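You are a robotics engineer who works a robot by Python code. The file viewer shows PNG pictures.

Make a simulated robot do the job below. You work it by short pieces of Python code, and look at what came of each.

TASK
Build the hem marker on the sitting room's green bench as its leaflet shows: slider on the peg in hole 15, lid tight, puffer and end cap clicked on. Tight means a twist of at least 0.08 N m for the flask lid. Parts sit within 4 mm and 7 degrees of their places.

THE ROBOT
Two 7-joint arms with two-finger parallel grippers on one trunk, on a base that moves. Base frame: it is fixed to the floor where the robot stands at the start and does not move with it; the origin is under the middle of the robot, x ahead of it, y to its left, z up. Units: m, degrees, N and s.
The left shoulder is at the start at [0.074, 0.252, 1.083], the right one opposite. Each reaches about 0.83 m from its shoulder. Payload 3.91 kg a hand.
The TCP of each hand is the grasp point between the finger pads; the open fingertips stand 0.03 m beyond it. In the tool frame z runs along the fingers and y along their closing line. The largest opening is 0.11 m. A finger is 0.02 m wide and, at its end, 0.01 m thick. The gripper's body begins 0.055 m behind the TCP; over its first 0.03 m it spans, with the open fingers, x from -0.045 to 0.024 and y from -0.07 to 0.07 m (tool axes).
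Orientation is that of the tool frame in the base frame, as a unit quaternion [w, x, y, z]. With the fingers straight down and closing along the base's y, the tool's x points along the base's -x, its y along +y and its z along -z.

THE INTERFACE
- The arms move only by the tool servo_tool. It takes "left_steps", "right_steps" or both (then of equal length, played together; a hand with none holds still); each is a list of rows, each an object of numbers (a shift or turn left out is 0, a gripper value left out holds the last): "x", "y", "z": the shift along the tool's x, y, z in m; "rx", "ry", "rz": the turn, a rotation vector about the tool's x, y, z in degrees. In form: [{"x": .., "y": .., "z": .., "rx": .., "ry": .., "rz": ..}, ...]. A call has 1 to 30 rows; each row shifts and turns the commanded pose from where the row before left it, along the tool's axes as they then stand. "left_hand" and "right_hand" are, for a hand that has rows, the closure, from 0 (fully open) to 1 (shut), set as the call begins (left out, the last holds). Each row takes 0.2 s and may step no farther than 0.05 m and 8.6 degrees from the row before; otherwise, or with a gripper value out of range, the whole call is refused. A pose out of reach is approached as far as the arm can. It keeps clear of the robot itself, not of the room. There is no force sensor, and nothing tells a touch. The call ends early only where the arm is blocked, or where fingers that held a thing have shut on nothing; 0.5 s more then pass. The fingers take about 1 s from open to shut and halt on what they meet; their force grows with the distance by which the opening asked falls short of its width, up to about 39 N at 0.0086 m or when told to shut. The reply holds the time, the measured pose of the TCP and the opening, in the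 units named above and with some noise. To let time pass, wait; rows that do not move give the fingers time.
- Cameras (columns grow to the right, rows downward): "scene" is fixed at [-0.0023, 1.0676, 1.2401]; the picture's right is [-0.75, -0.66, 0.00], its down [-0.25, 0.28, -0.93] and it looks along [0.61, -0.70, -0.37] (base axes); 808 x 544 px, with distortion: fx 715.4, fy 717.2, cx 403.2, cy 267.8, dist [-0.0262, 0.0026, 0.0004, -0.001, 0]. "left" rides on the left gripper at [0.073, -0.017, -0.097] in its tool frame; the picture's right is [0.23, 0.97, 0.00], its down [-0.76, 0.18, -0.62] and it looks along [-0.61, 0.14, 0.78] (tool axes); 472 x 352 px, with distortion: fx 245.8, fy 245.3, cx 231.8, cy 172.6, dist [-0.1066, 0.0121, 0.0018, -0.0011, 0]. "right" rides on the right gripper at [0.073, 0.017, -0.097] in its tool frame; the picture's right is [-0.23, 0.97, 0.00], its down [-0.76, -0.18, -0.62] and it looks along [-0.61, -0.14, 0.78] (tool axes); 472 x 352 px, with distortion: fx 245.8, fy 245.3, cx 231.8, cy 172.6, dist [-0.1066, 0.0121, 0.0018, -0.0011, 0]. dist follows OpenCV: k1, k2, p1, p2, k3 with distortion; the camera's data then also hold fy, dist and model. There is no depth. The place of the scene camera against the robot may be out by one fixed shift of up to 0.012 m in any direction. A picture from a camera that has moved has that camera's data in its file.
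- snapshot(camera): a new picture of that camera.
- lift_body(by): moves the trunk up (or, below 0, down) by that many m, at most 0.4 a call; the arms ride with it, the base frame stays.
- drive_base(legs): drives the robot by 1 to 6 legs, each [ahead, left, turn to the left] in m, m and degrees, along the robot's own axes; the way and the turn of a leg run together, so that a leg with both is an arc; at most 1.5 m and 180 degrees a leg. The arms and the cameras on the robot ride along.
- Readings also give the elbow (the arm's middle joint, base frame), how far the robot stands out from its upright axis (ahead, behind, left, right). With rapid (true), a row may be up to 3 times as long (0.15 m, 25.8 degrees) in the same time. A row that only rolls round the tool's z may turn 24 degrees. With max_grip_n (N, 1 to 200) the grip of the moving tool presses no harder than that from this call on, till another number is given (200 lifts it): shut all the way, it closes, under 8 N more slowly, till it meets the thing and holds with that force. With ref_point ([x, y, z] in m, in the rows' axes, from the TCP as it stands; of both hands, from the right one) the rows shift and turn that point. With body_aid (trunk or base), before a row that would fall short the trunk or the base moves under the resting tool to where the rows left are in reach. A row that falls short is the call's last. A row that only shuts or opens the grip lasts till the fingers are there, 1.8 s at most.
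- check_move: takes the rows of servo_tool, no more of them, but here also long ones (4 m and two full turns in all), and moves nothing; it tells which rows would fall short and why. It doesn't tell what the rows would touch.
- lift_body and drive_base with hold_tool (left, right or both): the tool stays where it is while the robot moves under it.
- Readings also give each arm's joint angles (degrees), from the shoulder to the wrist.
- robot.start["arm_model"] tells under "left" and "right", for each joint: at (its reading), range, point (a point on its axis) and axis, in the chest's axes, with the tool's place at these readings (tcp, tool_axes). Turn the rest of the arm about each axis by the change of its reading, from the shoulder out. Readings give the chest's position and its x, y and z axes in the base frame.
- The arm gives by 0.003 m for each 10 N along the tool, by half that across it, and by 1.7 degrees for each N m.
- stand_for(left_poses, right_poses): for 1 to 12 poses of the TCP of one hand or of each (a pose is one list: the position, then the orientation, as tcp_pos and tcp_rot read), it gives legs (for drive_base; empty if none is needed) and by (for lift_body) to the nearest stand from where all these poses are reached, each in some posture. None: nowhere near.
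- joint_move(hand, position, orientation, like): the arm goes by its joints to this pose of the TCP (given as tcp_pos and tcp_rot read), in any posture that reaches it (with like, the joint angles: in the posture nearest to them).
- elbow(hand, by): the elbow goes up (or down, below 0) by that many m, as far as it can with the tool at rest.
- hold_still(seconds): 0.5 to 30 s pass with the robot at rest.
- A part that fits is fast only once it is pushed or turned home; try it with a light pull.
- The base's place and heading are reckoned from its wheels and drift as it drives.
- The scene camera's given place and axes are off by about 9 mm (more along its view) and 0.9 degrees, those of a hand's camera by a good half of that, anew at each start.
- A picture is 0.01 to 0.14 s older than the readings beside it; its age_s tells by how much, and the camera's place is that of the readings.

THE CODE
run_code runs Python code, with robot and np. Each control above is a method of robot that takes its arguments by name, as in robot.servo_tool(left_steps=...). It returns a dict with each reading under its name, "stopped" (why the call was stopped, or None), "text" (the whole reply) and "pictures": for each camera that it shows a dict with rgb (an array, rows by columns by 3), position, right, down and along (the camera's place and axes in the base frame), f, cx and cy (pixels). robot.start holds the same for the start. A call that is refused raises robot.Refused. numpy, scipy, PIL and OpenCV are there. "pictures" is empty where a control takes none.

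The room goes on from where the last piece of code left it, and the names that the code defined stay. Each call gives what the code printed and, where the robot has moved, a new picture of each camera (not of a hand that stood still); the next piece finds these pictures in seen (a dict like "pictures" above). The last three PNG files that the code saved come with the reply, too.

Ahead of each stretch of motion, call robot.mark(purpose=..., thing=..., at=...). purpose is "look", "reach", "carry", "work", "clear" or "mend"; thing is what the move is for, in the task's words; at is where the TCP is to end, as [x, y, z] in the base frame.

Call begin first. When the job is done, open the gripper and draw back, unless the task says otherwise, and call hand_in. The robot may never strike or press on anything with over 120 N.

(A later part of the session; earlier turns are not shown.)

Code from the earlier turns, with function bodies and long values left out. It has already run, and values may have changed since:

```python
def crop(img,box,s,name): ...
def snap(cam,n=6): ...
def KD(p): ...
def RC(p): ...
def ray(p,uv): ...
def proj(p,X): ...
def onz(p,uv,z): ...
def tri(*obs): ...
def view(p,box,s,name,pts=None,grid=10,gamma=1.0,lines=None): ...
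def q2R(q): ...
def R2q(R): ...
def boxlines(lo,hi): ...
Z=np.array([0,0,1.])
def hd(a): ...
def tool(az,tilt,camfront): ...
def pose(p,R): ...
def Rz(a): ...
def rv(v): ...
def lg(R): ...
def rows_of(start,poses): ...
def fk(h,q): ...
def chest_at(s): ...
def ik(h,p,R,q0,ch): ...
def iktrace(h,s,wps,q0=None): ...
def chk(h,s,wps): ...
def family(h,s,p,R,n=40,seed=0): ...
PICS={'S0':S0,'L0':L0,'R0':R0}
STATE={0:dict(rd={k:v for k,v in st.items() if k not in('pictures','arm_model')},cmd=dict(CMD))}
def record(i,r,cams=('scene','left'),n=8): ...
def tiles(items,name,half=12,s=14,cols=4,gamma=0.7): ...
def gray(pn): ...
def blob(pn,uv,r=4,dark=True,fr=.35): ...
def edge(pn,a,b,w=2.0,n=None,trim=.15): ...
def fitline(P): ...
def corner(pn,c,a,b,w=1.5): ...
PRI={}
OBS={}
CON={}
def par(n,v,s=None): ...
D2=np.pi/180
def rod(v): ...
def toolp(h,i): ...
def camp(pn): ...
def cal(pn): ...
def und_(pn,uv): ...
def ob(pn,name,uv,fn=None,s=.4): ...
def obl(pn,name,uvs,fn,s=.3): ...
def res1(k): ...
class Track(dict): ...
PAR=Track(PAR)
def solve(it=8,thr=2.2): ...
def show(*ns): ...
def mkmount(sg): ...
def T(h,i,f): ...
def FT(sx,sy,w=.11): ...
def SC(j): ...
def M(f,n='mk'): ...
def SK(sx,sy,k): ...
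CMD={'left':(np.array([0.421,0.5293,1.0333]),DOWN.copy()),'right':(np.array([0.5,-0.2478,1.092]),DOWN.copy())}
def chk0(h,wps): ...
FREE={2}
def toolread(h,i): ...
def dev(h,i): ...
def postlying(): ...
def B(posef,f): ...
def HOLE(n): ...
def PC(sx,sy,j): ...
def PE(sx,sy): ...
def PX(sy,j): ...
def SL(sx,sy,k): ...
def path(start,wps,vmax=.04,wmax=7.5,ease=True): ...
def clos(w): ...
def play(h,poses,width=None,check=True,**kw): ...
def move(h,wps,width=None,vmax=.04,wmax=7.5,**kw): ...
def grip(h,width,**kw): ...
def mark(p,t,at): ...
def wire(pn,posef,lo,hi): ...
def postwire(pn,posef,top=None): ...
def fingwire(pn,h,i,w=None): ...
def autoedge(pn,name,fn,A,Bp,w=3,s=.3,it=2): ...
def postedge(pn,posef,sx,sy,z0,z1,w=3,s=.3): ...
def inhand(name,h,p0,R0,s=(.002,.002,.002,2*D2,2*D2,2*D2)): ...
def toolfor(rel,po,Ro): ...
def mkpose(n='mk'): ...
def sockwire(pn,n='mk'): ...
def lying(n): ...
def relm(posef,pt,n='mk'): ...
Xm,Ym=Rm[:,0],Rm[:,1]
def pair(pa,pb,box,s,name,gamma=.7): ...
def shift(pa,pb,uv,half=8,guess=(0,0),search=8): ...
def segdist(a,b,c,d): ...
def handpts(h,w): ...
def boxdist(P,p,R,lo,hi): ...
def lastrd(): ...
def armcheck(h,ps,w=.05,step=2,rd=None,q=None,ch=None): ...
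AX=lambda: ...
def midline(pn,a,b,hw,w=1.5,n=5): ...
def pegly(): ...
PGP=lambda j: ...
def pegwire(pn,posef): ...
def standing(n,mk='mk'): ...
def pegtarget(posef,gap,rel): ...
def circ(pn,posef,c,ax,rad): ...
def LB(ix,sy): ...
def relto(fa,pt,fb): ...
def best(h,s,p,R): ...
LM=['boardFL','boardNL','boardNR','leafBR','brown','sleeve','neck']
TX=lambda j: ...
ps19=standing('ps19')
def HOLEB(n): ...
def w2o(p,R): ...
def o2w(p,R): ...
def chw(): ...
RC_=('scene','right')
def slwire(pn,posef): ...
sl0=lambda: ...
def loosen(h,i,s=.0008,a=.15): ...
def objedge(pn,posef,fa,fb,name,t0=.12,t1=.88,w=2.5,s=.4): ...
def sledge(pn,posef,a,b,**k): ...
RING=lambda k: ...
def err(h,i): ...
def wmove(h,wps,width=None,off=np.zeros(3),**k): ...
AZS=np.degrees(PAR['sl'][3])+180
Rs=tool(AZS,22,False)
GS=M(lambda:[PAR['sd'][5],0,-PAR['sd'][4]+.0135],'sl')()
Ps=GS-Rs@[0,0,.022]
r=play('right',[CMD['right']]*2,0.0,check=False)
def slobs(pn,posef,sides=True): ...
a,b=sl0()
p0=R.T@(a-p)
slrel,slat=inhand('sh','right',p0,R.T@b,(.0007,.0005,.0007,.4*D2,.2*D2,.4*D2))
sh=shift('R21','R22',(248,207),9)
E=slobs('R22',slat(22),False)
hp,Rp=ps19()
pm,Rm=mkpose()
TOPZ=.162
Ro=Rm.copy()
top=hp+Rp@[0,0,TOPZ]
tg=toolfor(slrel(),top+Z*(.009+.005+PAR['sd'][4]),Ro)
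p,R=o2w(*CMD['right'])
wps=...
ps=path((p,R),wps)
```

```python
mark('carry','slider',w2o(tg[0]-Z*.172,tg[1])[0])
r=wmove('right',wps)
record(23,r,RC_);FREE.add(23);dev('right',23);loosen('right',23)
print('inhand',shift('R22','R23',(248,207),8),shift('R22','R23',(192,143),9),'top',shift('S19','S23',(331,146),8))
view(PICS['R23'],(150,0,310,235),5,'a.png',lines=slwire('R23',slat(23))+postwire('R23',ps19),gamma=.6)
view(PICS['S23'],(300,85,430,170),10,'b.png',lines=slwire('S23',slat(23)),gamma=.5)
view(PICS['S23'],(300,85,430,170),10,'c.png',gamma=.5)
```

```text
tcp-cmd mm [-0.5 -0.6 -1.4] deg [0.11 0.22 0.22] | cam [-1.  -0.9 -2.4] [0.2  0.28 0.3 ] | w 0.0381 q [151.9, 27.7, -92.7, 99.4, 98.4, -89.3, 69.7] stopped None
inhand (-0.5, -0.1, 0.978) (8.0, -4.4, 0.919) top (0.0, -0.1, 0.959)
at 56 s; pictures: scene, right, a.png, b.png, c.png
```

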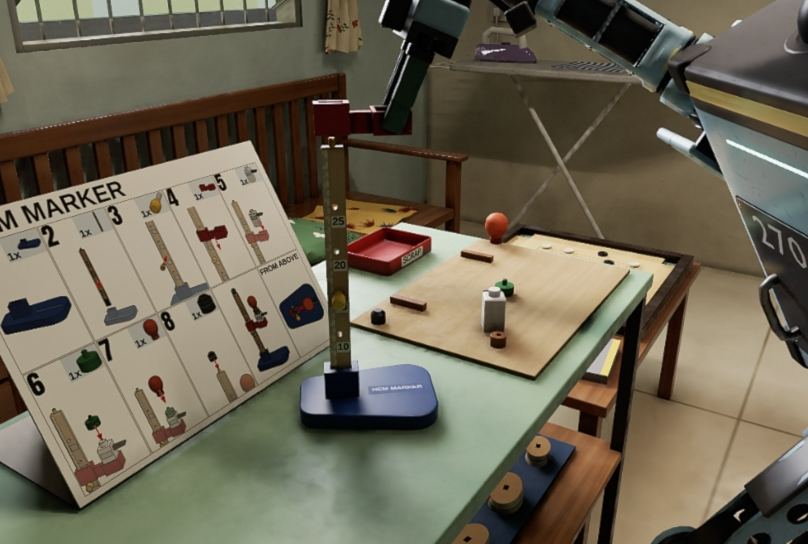

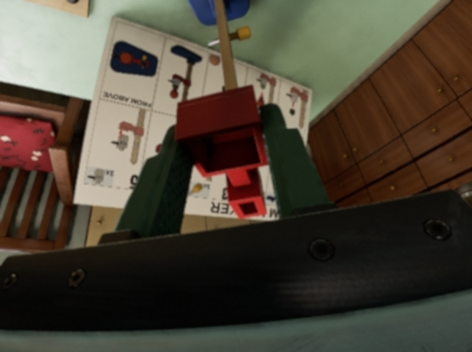

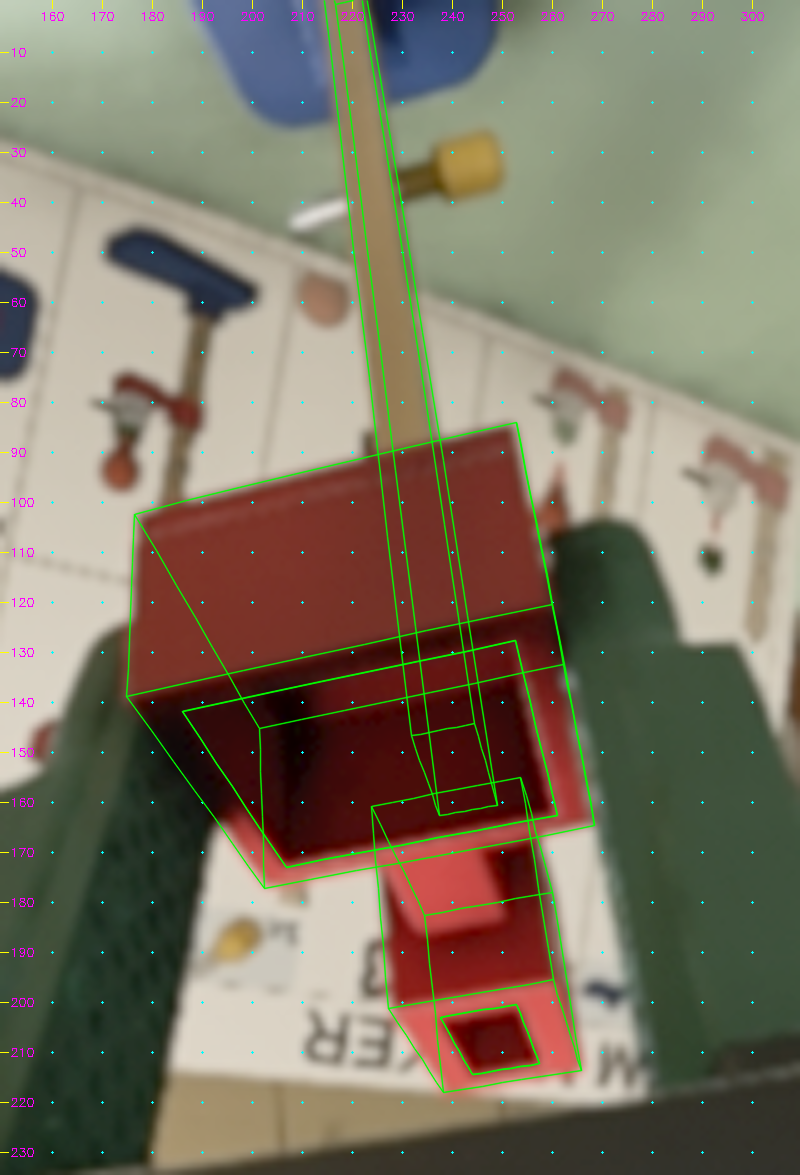

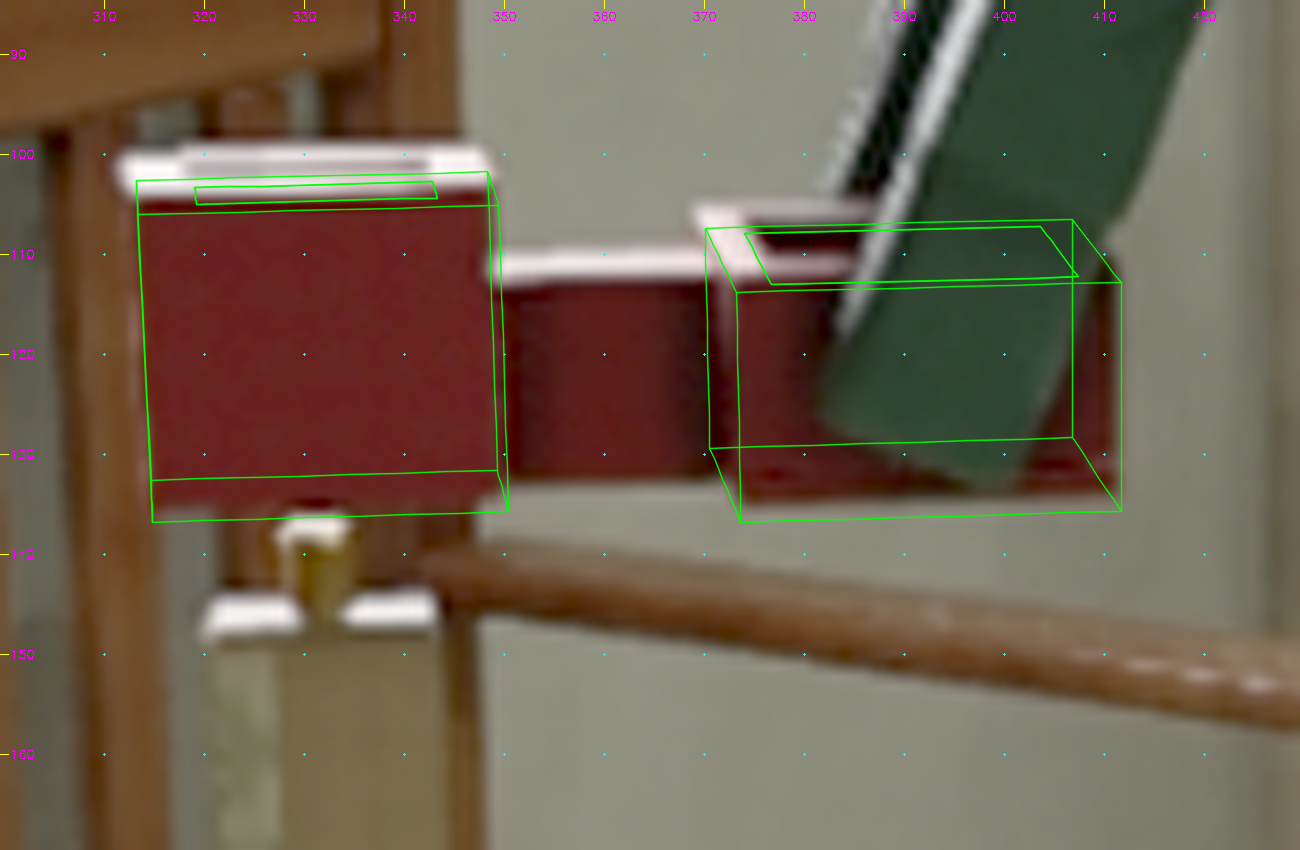

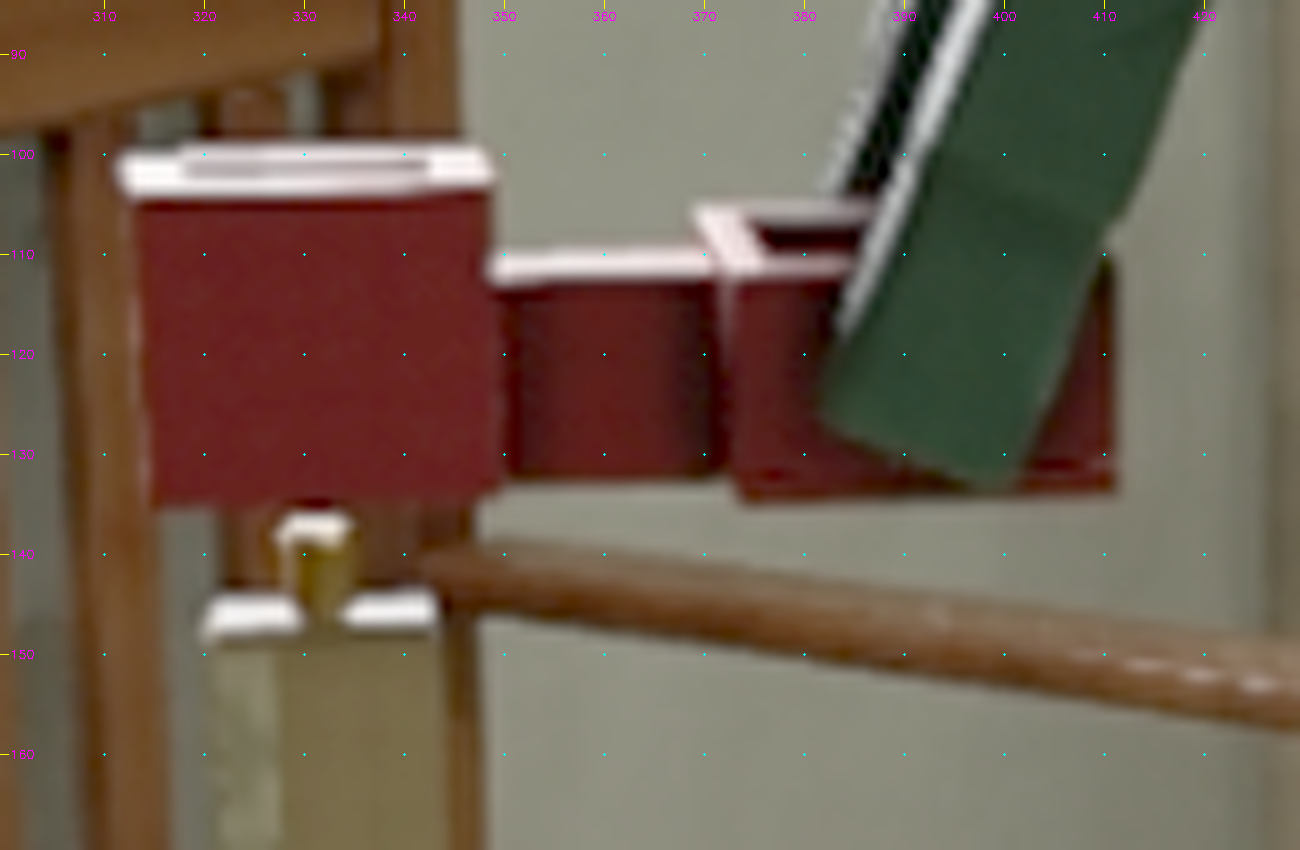

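```python
slrel2,slat2=inhand('sh2','right',*slrel(),(.0004,.0005,.0004,.3*D2,.2*D2,.4*D2))
SLUV=(248.1,207.5)
def slscene(pn,posef,d):
    for k,uv in d.items(): ob(pn,'sl'+str(k),uv,B(posef,SL(*k)),s=.4)
ob('R23','sleeve',SLUV,B(slat2(23),lambda:[0,0,0]),s=.3)
slscene('S23',slat2(23),{(-1,-1,'o'):(312.2,104.2),(1,-1,'o'):(348.8,103.1),(-1,-1,'b'):(314.1,135.3),(1,-1,'b'):(350,134),(-1,-1,'cb'):(373.3,135),(1,-1,'cb'):(411.3,133.8)})
solve(thr=3)
E=[postedge('R23',ps19,1,1,.03,.11,2),postedge('R23',ps19,-1,-1,.03,.11,2),sledge('R23',slat2(23),(1,1,'cb'),(1,1,'co')),sledge('R23',slat2(23),(1,-1,'o'),(-1,-1,'o')),sledge('R23',slat2(23),(1,1,'o'),(-1,1,'o'))]
solve(thr=3);show('sh2','ps19','nright23','stand2','sd','cright')
t,Rr=relto(slat2(23),[0,0,-PAR['sd'][4]],ps19);print(t*1000,np.degrees(lg(Rr)),relm(slat2(23),np.array([0,0,-PAR['sd'][4]])))
view(PICS['R23'],(190,0,290,230),6,'a.png',lines=slwire('R23',slat2(23))+postwire('R23',ps19),pts=np.vstack(E),gamma=.6)
```

```text
chi2 195.0 n 597
chi2 248.5 n 607
  big ('R19', 'tx0') [ 0.9 -2.9]
  big ('R23', 'pe110.03') (np.float64(4.4), np.float64(0.13))
sh2 [ 0.0002  0.0005 -0.0001 -0.0023  0.0012 -0.0038] +- [0.0003 0.0002 0.0003 0.0051 0.0029 0.0037]
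ps19 [-0.0001 -0.      0.0028  0.0019 -0.0127] +- [0.0002 0.0002 0.0023 0.0011 0.0119]
nright23 [ 0.0002  0.0003  0.0014 -0.0004 -0.0005  0.0003] +- [0.0006 0.0006 0.0004 0.0023 0.0024 0.0026]
stand2 [-0.0006  0.003   0.0191] +- [0.0007 0.0015 0.0023]
sd [ 0.0179  0.011   0.012   0.0051  0.0303  0.0597  0.0192  0.0154 -0.0076] +- [0.0001 0.0001 0.0002 0.0003 0.0003 0.0002 0.0001 0.0001 0.0002]
cright [-0.0102  0.0011  0.0093 -0.0067  0.0012  0.0031] +- [0.0003 0.0002 0.0003 0.0016 0.0016 0.0015]
[  0.1378  -0.9068 176.3428] [-0.4184 -0.1881  1.0912] (array([  0.6 ,  -1.76, 271.97]), array([-0.26, -0.08,  0.36]))
at 56 s; pictures: a.png
```

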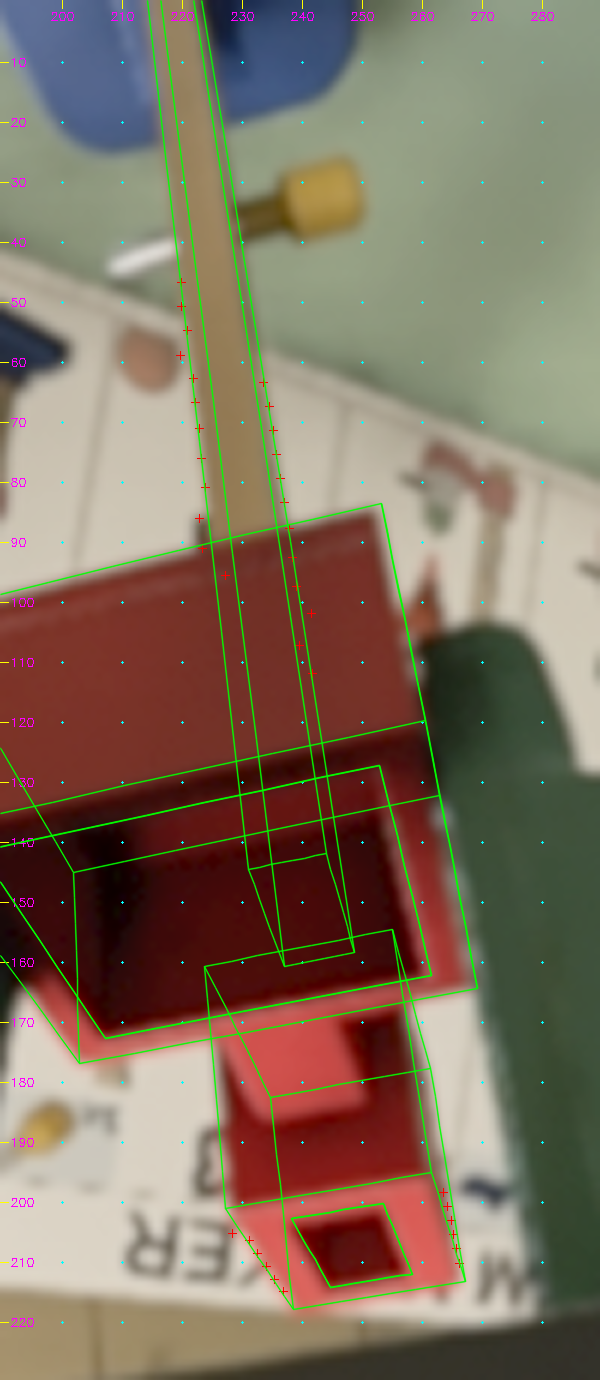

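```python
del OBS[('R23','pe110.03')];del OBS[('R23','pe-1-10.03')]
postedge('R23',ps19,1,1,.068,.095,1.5);postedge('R23',ps19,-1,-1,.025,.068,1.5);solve(thr=3)
t,Rr=relto(slat2(23),[0,0,-PAR['sd'][4]],ps19);print(t*1000,np.degrees(lg(Rr)))
hp,Rp=ps19();pm,Rm=mkpose();Ro=Rm@Rz(-.25)
def cmdfor(h,i,rel,po,Ro):
    """commanded (odometry) pose that puts the held thing at po,Ro, given the error seen at state i"""
    p,R=toolfor(rel,po,Ro);dp,dR=err(h,i);return w2o(p-dp,dR.T@R)
H_=PAR['sd'][4]
def slcmd(zbot,blend=0):
    a=hp+Rp@[0,0,zbot+.01];v=pm+Z*(a[2]-pm[2]);return cmdfor('right',23,slrel2(),a+(v-a)*blend+Z*(H_-.01),Ro)
r=play('right',[slcmd(z) for z in(.1735,.169,.165,.1625,.160,.157,.152)])
record(24,r,RC_);dev('right',24)
print('inhand',shift('R23','R24',(248,207),8),'post',shift('S19','S24',(337,221),7),'base',shift('S19','S24',(397,389),10))
view(PICS['S24'],(300,100,430,185),10,'b.png',lines=slwire('S24',slat2(24)),gamma=.5)
```

```text
chi2 220.1 n 607
  big ('R19', 'tx0') [ 0.9 -2.9]
[  0.1434  -0.8348 176.3411] [-0.3899 -0.1913  1.2434]
tcp-cmd mm [ 0.7  0.7 -0.4] deg [-0.18  0.11 -0.27] | cam [ 0.6 -0.  -1.3] [-0.24  0.22 -0.06] | w 0.0381 q [150.9, 27.7, -95.0, 101.4, 96.8, -87.3, 72.2] stopped None
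inhand (-0.1, 0.0, 0.999) post (-0.2, -0.1, 0.985) base (0.0, 0.0, 0.995)
at 58 s; pictures: scene, right, b.png
```

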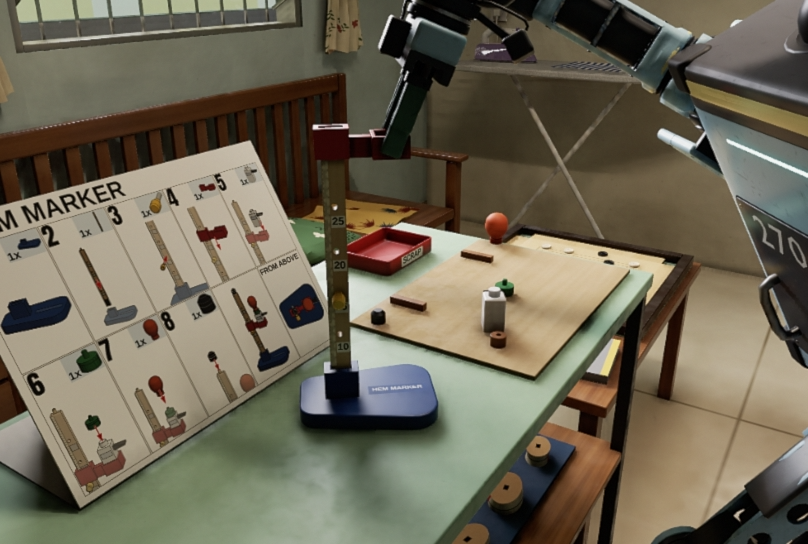

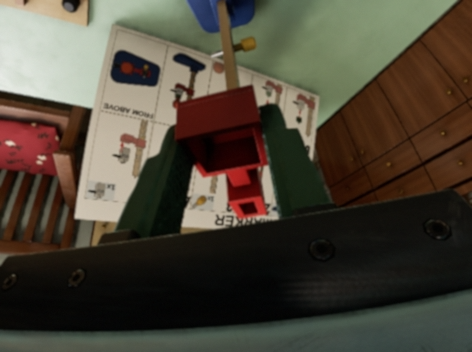

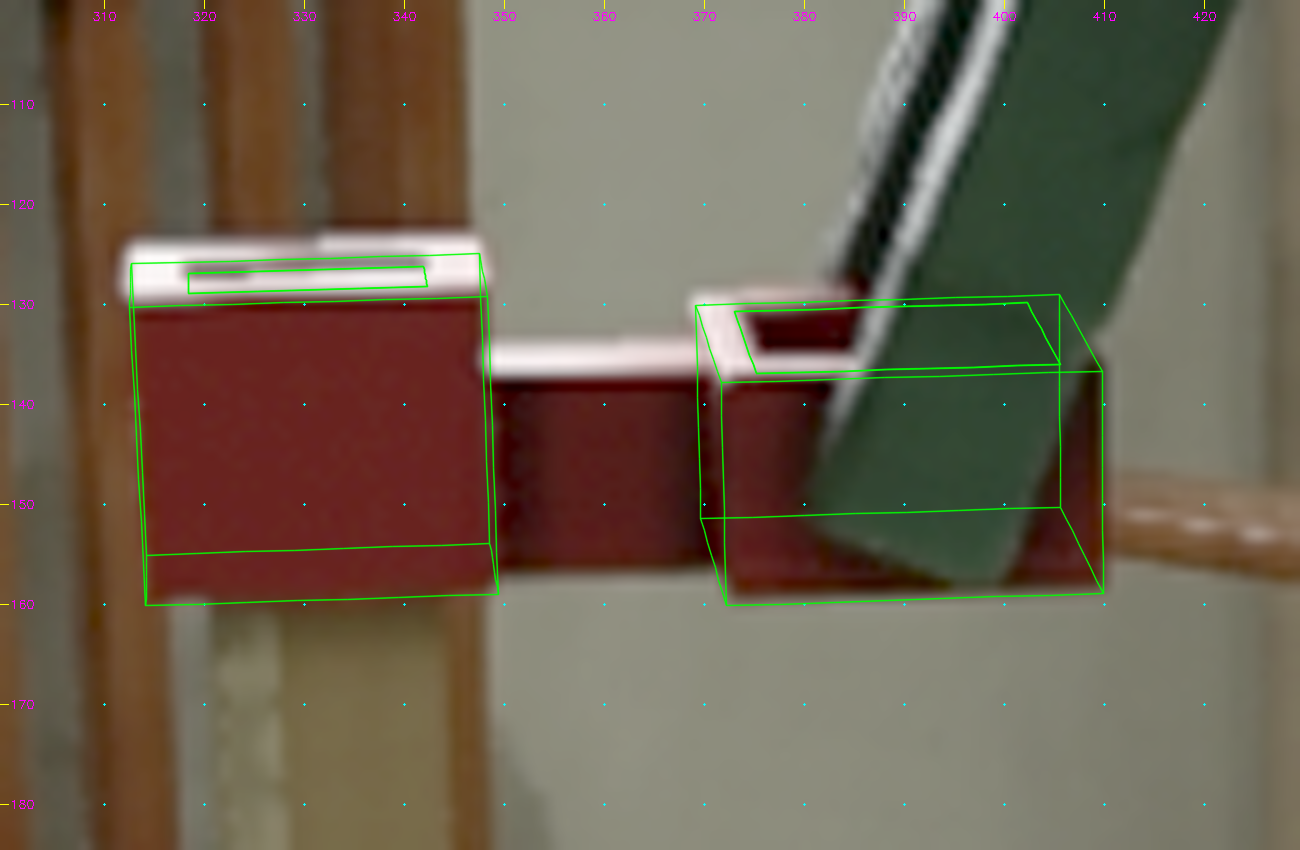

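```python
zs=[.145,.133,.118,.103,.088,.073,.058,.043,.029,.017,.009,.0045]
r=play('right',[slcmd(z,min(1,i/6)*.5) for i,z in enumerate(zs)])
record(25,r,RC_);dev('right',25);loosen('right',25)
print('inhand',shift('R23','R25',(203,172),6),'post',shift('S19','S25',(331,146),8),'base',shift('S19','S25',(397,389),10),'peg',shift('S24','S25',(338,303),6))
view(PICS['S25'],(305,245,425,330),11,'b.png',lines=slwire('S25',slat2(25)),gamma=.5)
view(PICS['R25'],(150,30,330,240),5,'a.png',gamma=.6)
```

```text
tcp-cmd mm [-0.5 -0.4  0.4] deg [ 0.05  0.08 -0.13] | cam [-0.1  0.9 -1. ] [-0.15  0.1  -0.03] | w 0.0381 q [139.1, 29.0, -104.5, 111.0, 80.7, -75.9, 82.6] stopped None
inhand (-0.3, -0.4, 0.986) post (0.4, -0.4, 0.973) base (0.0, 0.0, 0.992) peg (0.2, -0.4, 0.584)
at 61 s; pictures: scene, right, b.png, a.png
```

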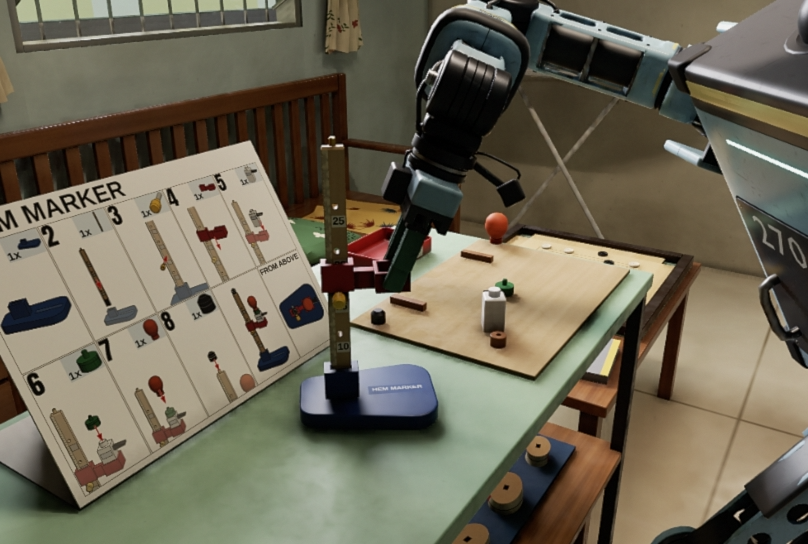

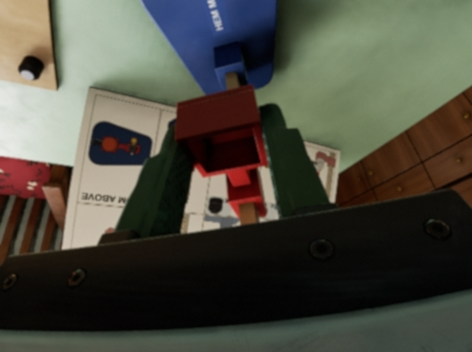

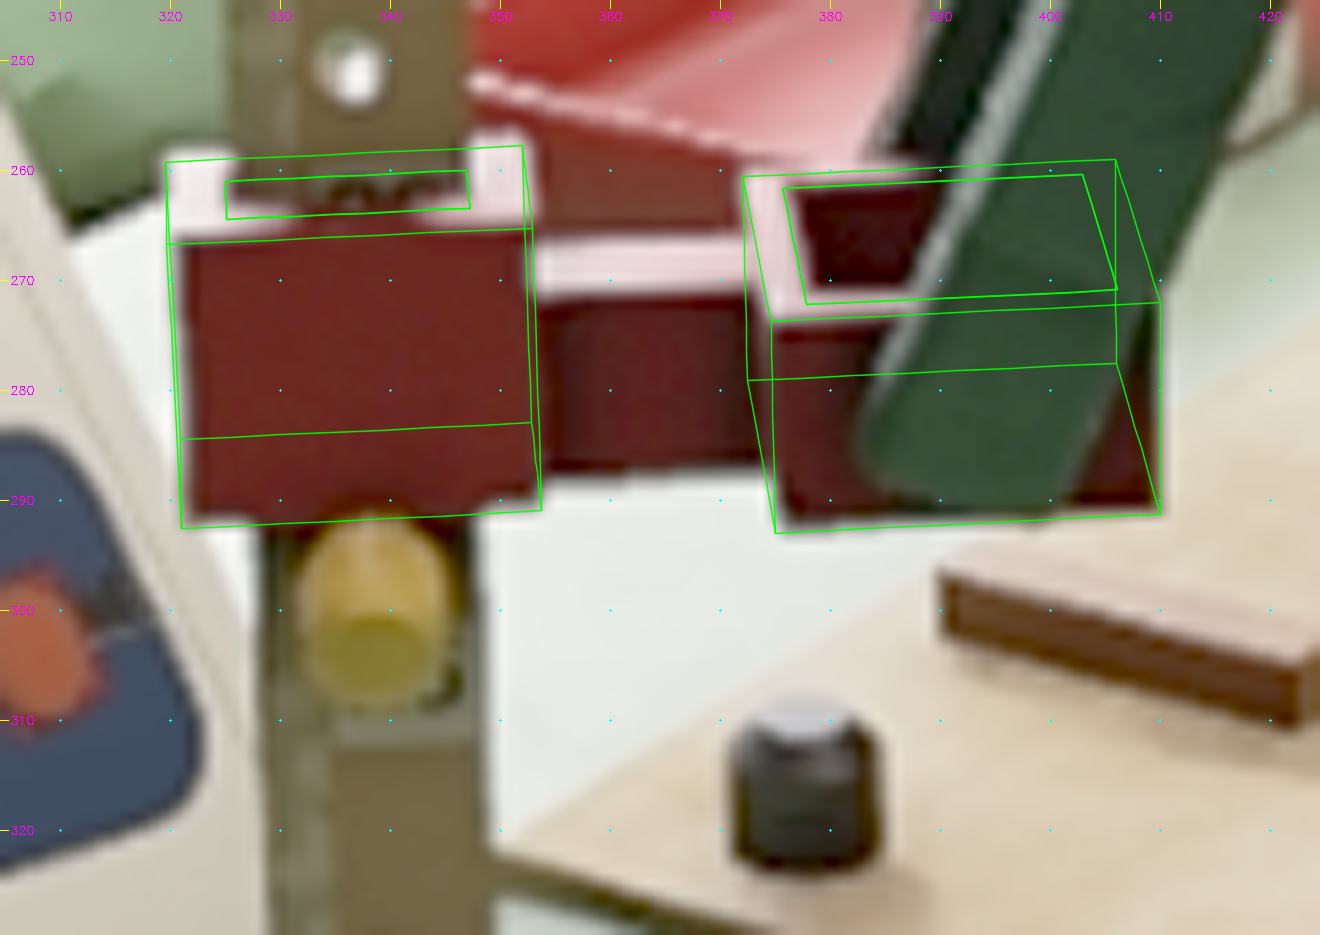

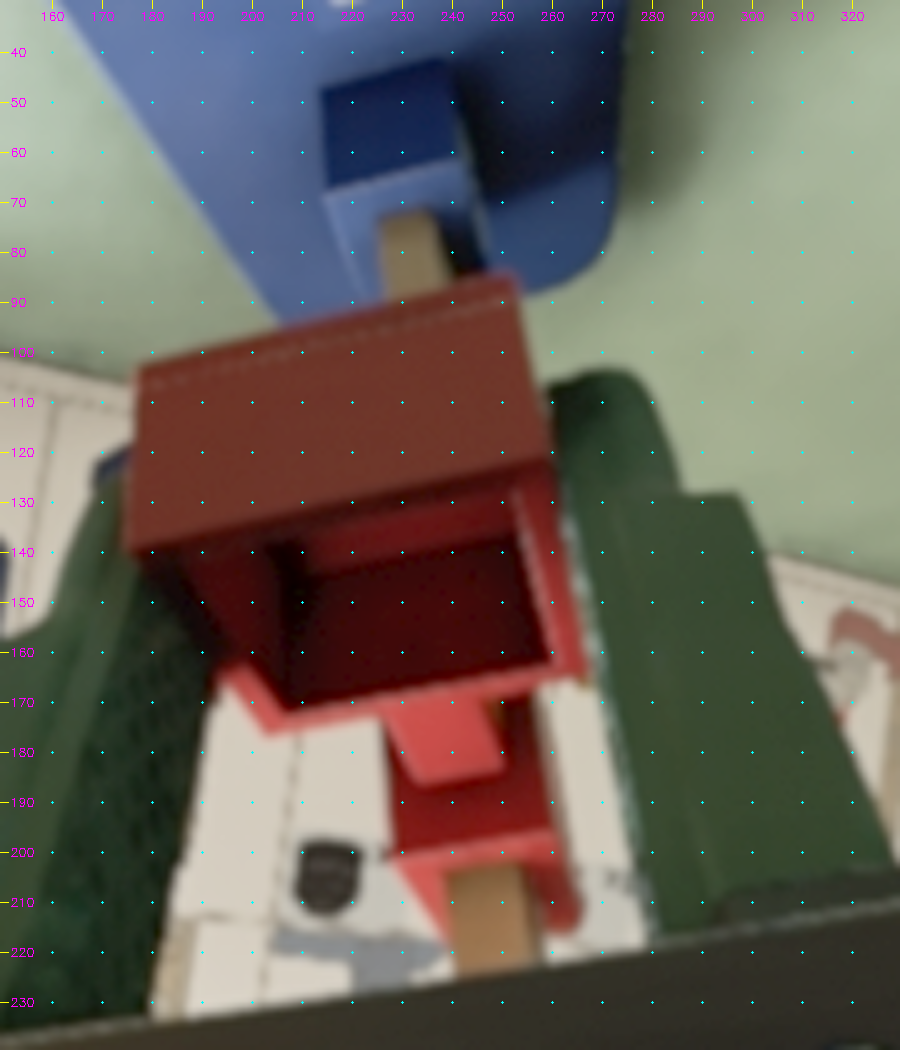

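```python
for k,uv in {(1,1,'b'):(213.4,47),(1,-1,'b'):(238.6,40.6),(1,1,'o'):(214.6,67.7),(1,-1,'o'):(242,60.8)}.items(): ob('R25','sk'+str(k),uv,M(SK(*k)),s=.5)
slscene('S25',slat2(25),{(-1,-1,'b'):(321.3,292.3),(1,-1,'b'):(353.7,290.5),(-1,-1,'cb'):(375.3,292.5),(1,-1,'cb'):(410.2,290.8)})
solve(thr=3);print(relto(slat2(25),[0,0,-PAR['sd'][4]],ps19)[0]*1000)
r=play('right',[slcmd(.0028,.5)],check=False)
mark('clear','slider',w2o(o2w(*CMD['right'])[0]+Xm*.05+Z*.015,np.eye(3))[0])
r=grip('right',.06)
record(26,r,RC_);FREE.add(26);dev('right',26);loosen('right',26)
AZF=131.9;Rf=tool(AZF,22,False);GF=np.r_[PAR['neck'][:2],PAR['boardFL'][2]+.038];Pf=GF-Rf@[0,0,.020]
p,R=o2w(*CMD['right'])
wps=[(p+Xm*.05+Z*.012,R,.022),((0.46,0.37,0.93),tool(90,22,False)),(Pf+Z*.06,Rf,.03)]
ps=path((p,R),wps);armcheck('right',ps+[(Pf,Rf)],.06,3,ch=chw());print(len(ps),chk0('right',[w2o(*x) for x in ps+[(Pf,Rf)]]))
view(PICS['S26'],(305,245,425,330),11,'b.png',gamma=.5)
```

```text
chi2 226.8 n 623
[-0.0941  1.0364  3.8997]
tcp-cmd mm [ 0.5 -0.9  0.6] deg [-0.02  0.28 -0.06] | cam [ 0.3 -1.6 -0.4] [-0.11  0.34 -0.02] | w 0.0602 q [138.9, 29.2, -104.5, 111.0, 80.7, -75.8, 82.4] stopped None
0 [0.477 0.515 0.949] [ 140   29 -104  113   81  -77   84] 0.0 elb [0.58 0.2  1.17] fore-post 0.157 hand-post 0.046 low 0.917
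3 [0.452 0.475 0.957] [ 142   33 -103  123   82  -79   90] 0.0 elb [0.59 0.18 1.18] fore-post 0.204 hand-post 0.092 low 0.925
6 [0.455 0.425 0.948] [ 142   44 -104  133   80  -73   73] 0.0 elb [0.6  0.12 1.17] fore-post 0.241 hand-post 0.132 low 0.916
9 [0.459 0.377 0.933] [ 141   58 -106  140   83  -66   42] 0.0 elb [0.61 0.04 1.14] fore-post 0.278 hand-post 0.166 low 0.901
12 [0.471 0.339 0.916] [ 139   69 -107  140   89  -63   13] 0.0 elb [ 0.6  -0.02  1.12] fore-post 0.304 hand-post 0.191 low 0.884
15 [0.495 0.308 0.895] [ 136   76 -109  136   97  -64  -20] 0.0 elb [ 0.58 -0.06  1.1 ] fore-post 0.324 hand-post 0.213 low 0.863
18 [0.509 0.294 0.823] [ 128   76 -115  130   93  -57  -36] 0.0 elb [ 0.58 -0.05  1.08] fore-post 0.331 hand-post 0.223 low 0.792
18 every row is in reach
at 63 s; pictures: scene, right, b.png
```

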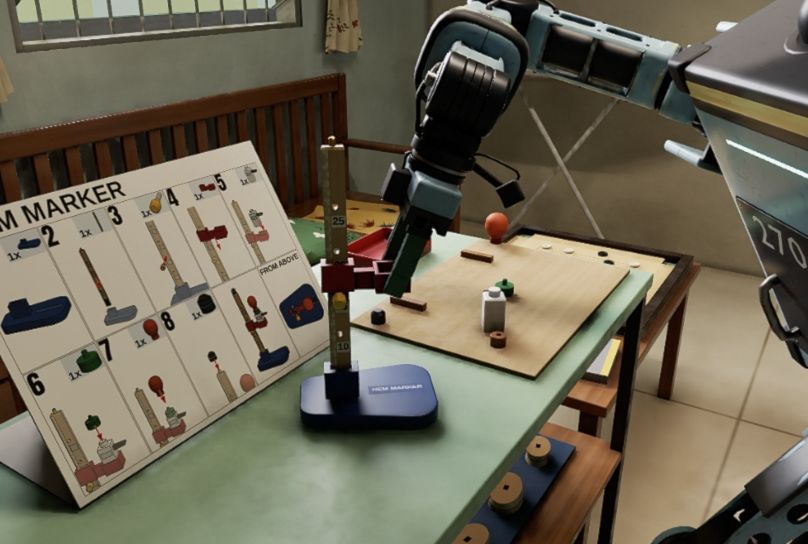

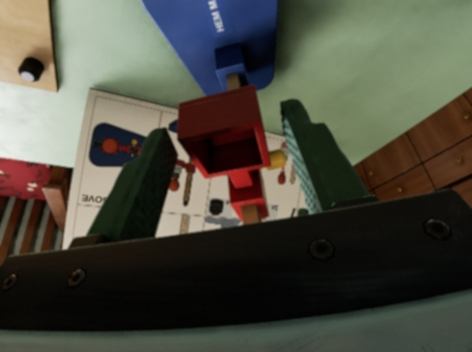

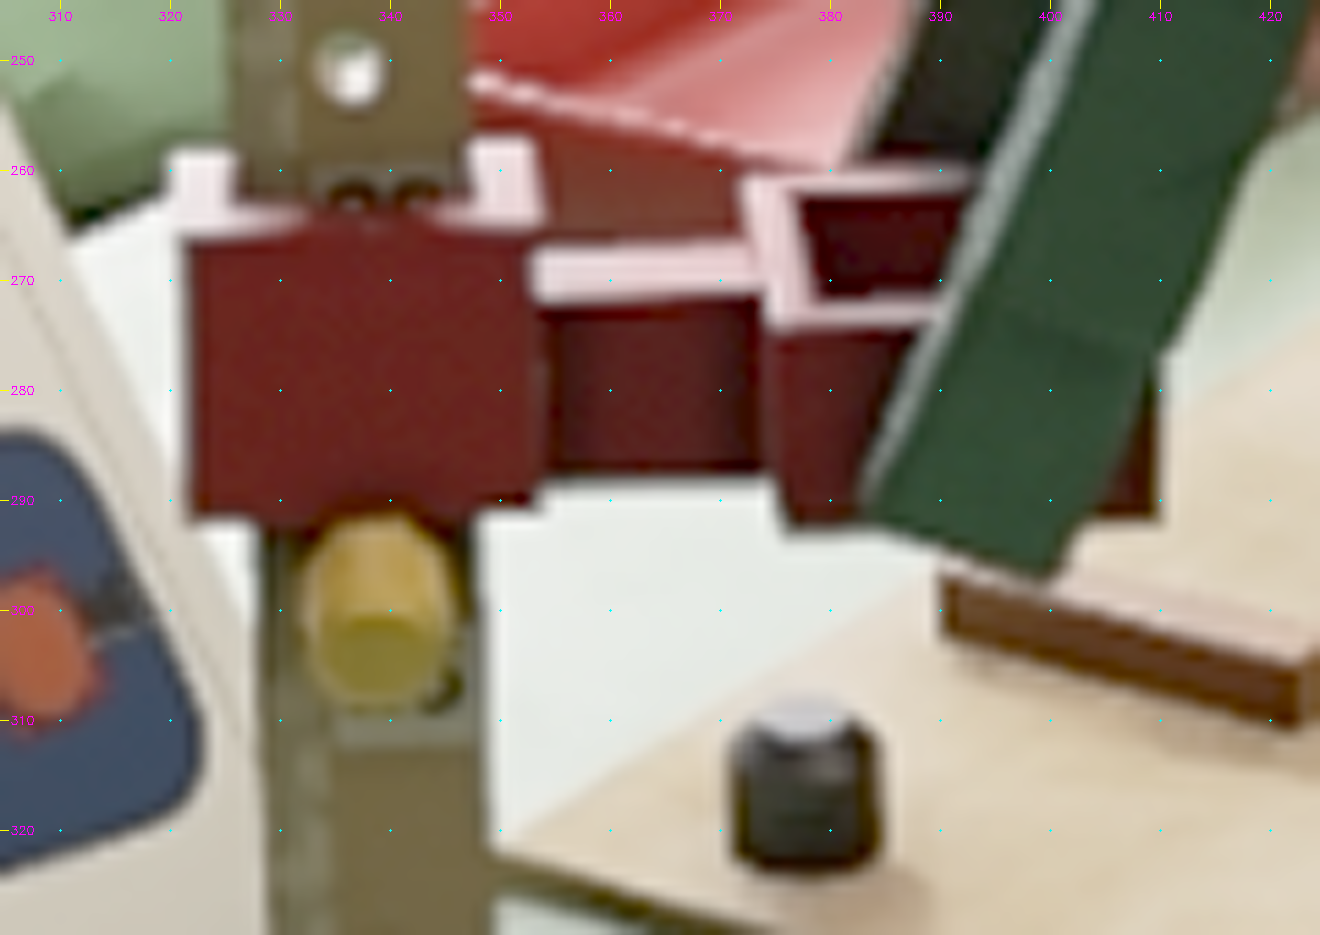

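```python
wps=[(p+Xm*.045+Z*.012,R,.022),((0.475,0.385,0.935),tool(90,22,False)),(Pf+Z*.055,Rf,.03)]
mark('reach','flask',w2o(Pf,Rf)[0])
r=wmove('right',wps,.054)
record(27,r,RC_);FREE.add(27);dev('right',27);loosen('right',27)
view(PICS['R27'],(160,30,320,240),6,'a.png',pts=proj(cal('R27'),[PAR[k] for k in LM]+[M(TX(0))(),M(TX(1))()]),gamma=1)
view(PICS['S27'],(305,245,425,330),11,'b.png',gamma=.5)
view(PICS['S27'],(460,215,530,350),9,'c.png',gamma=.7,lines=fingwire('S27','right',27))
```

```text
tcp-cmd mm [1.  1.5 0.4] deg [ 0.14 -0.11 -0.08] | cam [ 0.7 -0.1 -1.3] [-0.13 -0.2  -0.02] | w 0.0541 q [130.9, 77.6, -106.9, 131.9, 99.4, -64.9, -35.5] stopped None
at 67 s; pictures: scene, right, a.png, b.png, c.png
```

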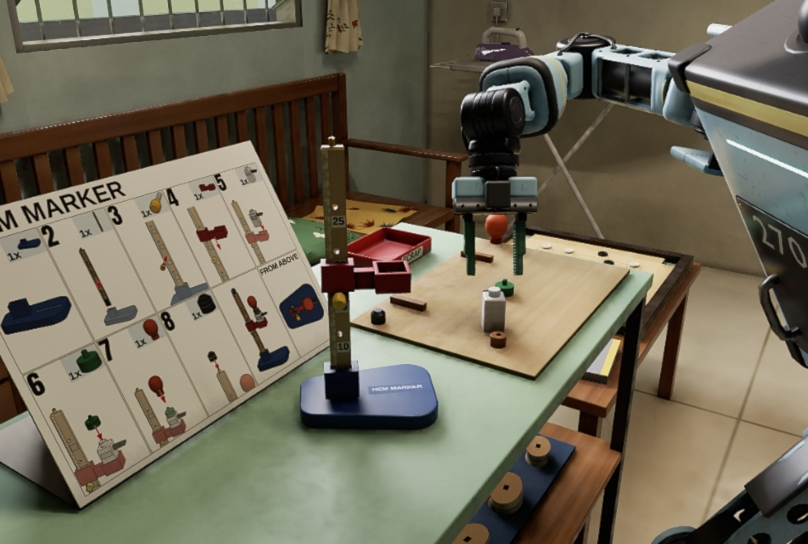

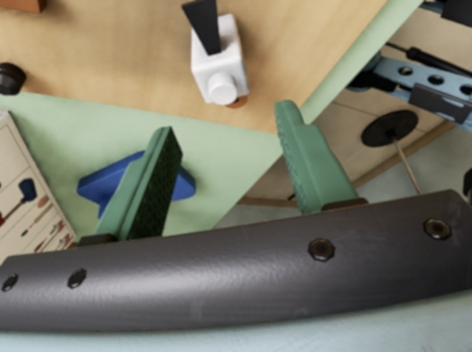

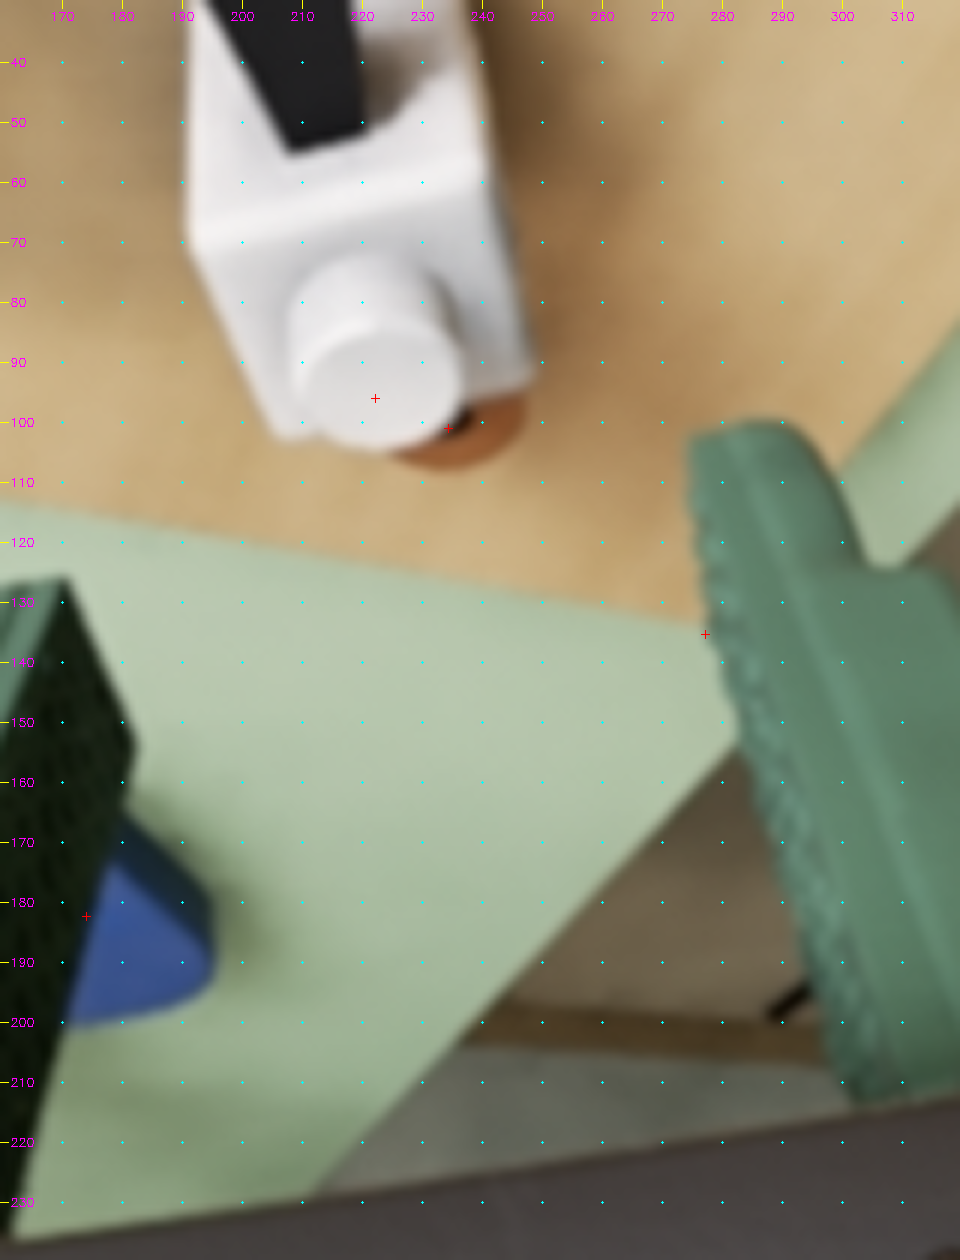

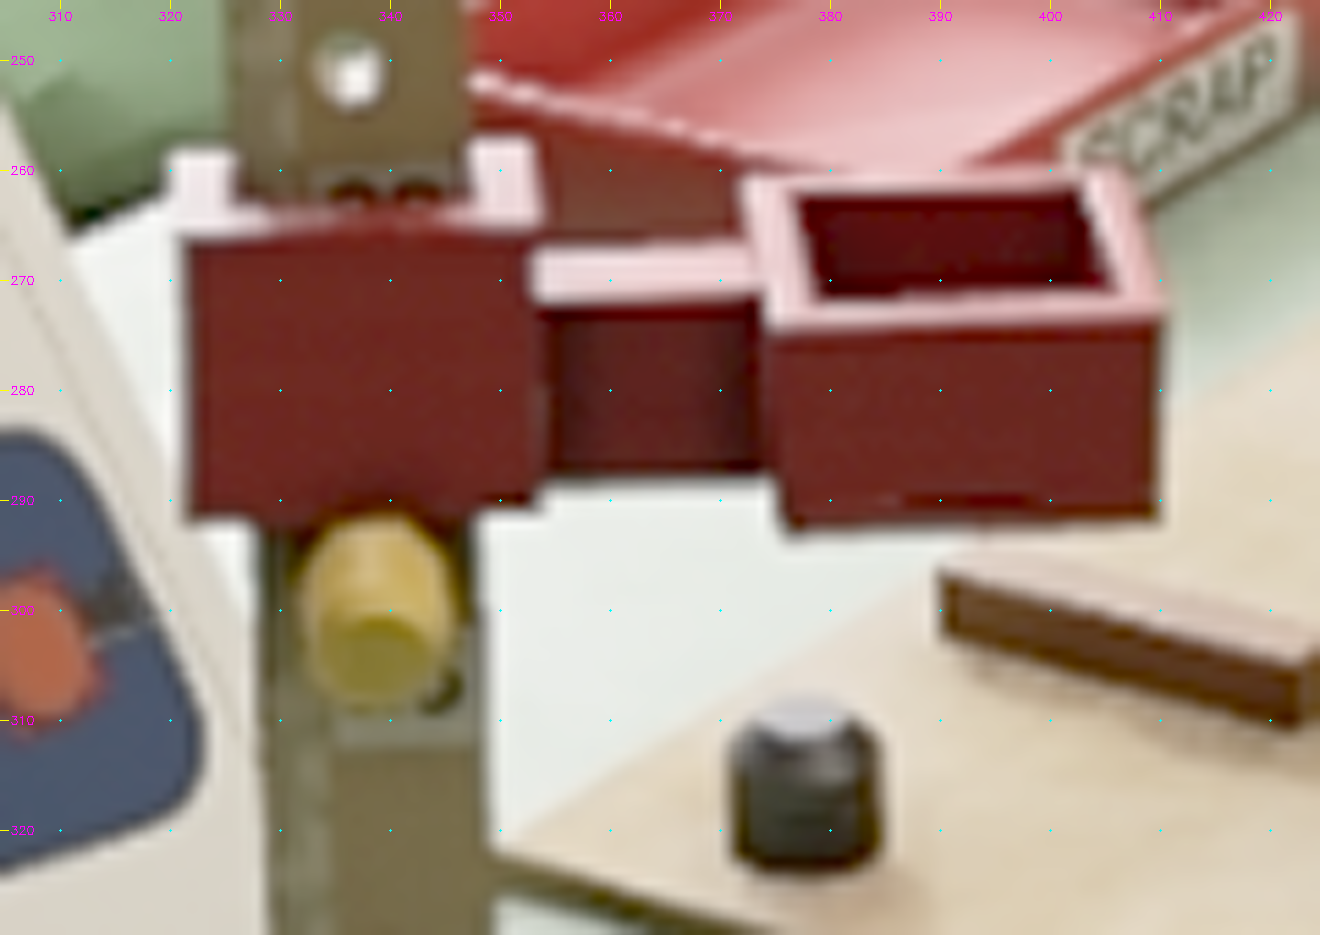

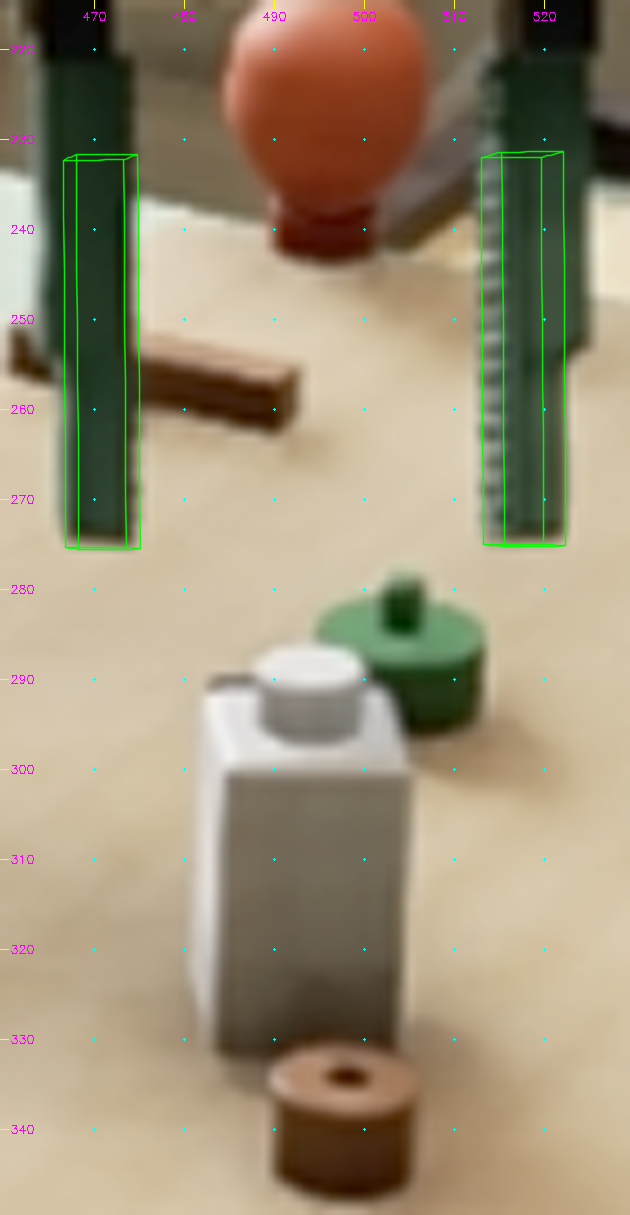

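```python
par('fl',np.r_[PAR['neck'],-48.1*D2]);CON['flv']=lambda:(PAR['fl'][:3]-PAR['neck'])/.0001
par('fd',[.0148,-.010,-.0615,.0443,.008,-.022,.0148,.004,-.02],.003);fl0=lambda:mkpose('fl')
CON['flb']=lambda:[(PAR['fl'][2]+PAR['fd'][2]-PAR['boardFL'][2])/.0001,(PAR['fd'][6]-PAR['fd'][0])/.0002]
def FN(k,sy): return lambda:[PAR['fd'][k],sy*PAR['fd'][k+1],PAR['fd'][k+2]]
def FB(sx,sy,j): return lambda:[sx*PAR['fd'][0],sy*PAR['fd'][0],PAR['fd'][j]]
for pn,d in {'L5':{(3,1):(326,116.8),(3,-1):(344.9,114.2),(6,1):(331.3,142.6),(6,-1):(339,141.7)},'L2':{(3,1):(325.3,93.9),(3,-1):(342.3,87),(6,1):(339.3,114.2),(6,-1):(345.7,111.5)},'L1':{(3,1):(48.6,109.7),(3,-1):(39.2,100)},'R27':{(6,1):(207.6,56),(6,-1):(221,52.6)}}.items():
    for k,uv in d.items(): ob(pn,'fn'+str(k),uv,B(fl0,FN(*k)),s=.5)
ob('R27','neck',(223.4,94.5),s=.5)
ob('S27','fbo-',(469.9,274.8),T('right',27,lambda:[0,-.0325,PAR['fing'][2]]),s=.7);ob('S27','fbo+',(517.6,274.4),T('right',27,lambda:[0,.0325,PAR['fing'][2]]),s=.7)
solve(thr=3);show('fl','fd','nright27','stand2');print(np.degrees(PAR['fl'][3]),err('right',27)[0])
def flwire(pn,posef):
    d=PAR['fd'];return wire(pn,posef,(-d[0],-d[0],d[2]),(d[0],d[0],d[1]))+circ(pn,posef,[0,0,0],2,.008)+[proj(cal(pn),[B(posef,FN(*k))() for k in[(3,1),(3,-1),(6,-1),(6,1),(3,1)]])]
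AZF=np.degrees(PAR['fl'][3])+180;Rf=tool(AZF,22,False);GF=np.r_[PAR['neck'][:2],PAR['boardFL'][2]+.038];Pf=GF-Rf@[0,0,.020]
r=wmove('right',[(Pf+Z*.025,Rf,.02),(Pf,Rf,.015)],off=err('right',27)[0])
record(28,r,RC_);FREE.add(28);dev('right',28);loosen('right',28)
r=play('right',[CMD['right']]*2,0.0,check=False,max_grip_n=25)
record(29,r,RC_);FREE.add(29);dev('right',29);loosen('right',29)
view(PICS['R28'],(170,50,300,215),6,'a.png',lines=flwire('R28',fl0));view(PICS['R29'],(170,50,300,215),6,'b.png')
view(PICS['R27'],(160,0,270,115),8,'c.png',lines=flwire('R27',fl0))
```

```text
chi2 230.7 n 657
fl [ 0.5039  0.3001  0.8285 -0.8375] +- [0.0004 0.0004 0.0004 0.0069]
fd [ 0.0158 -0.01   -0.0617  0.0446  0.0091 -0.0223  0.0158  0.0039 -0.0165] +- [0.0008 0.003  0.0004 0.0005 0.0002 0.0005 0.0007 0.0002 0.001 ]
nright27 [ 0.0002  0.0005  0.0007  0.0001 -0.0003  0.0001] +- [0.0005 0.0005 0.0005 0.0026 0.0026 0.0026]
stand2 [-0.0004  0.0028  0.0192] +- [0.0006 0.0012 0.002 ]
-47.98285353509975 [0.0008 0.001  0.0004]
tcp-cmd mm [ 0.6 -1.1  1.3] deg [ 0.08  0.04 -0.19] | cam [ 0.8 -1.4 -1.5] [ 0.08 -0.04 -0.13] | w 0.0541 q [128.5, 76.2, -115.5, 130.4, 92.7, -56.6, -36.5] stopped None
tcp-cmd mm [ 0.6 -1.1  1.3] deg [ 0.08  0.04 -0.19] | cam [ 0.8 -1.5 -1.5] [ 0.07 -0.02 -0.13] | w 0.0295 q [128.5, 76.2, -115.5, 130.4, 92.7, -56.6, -36.5] stopped None
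at 70 s; pictures: scene, right, a.png, b.png, c.png
```

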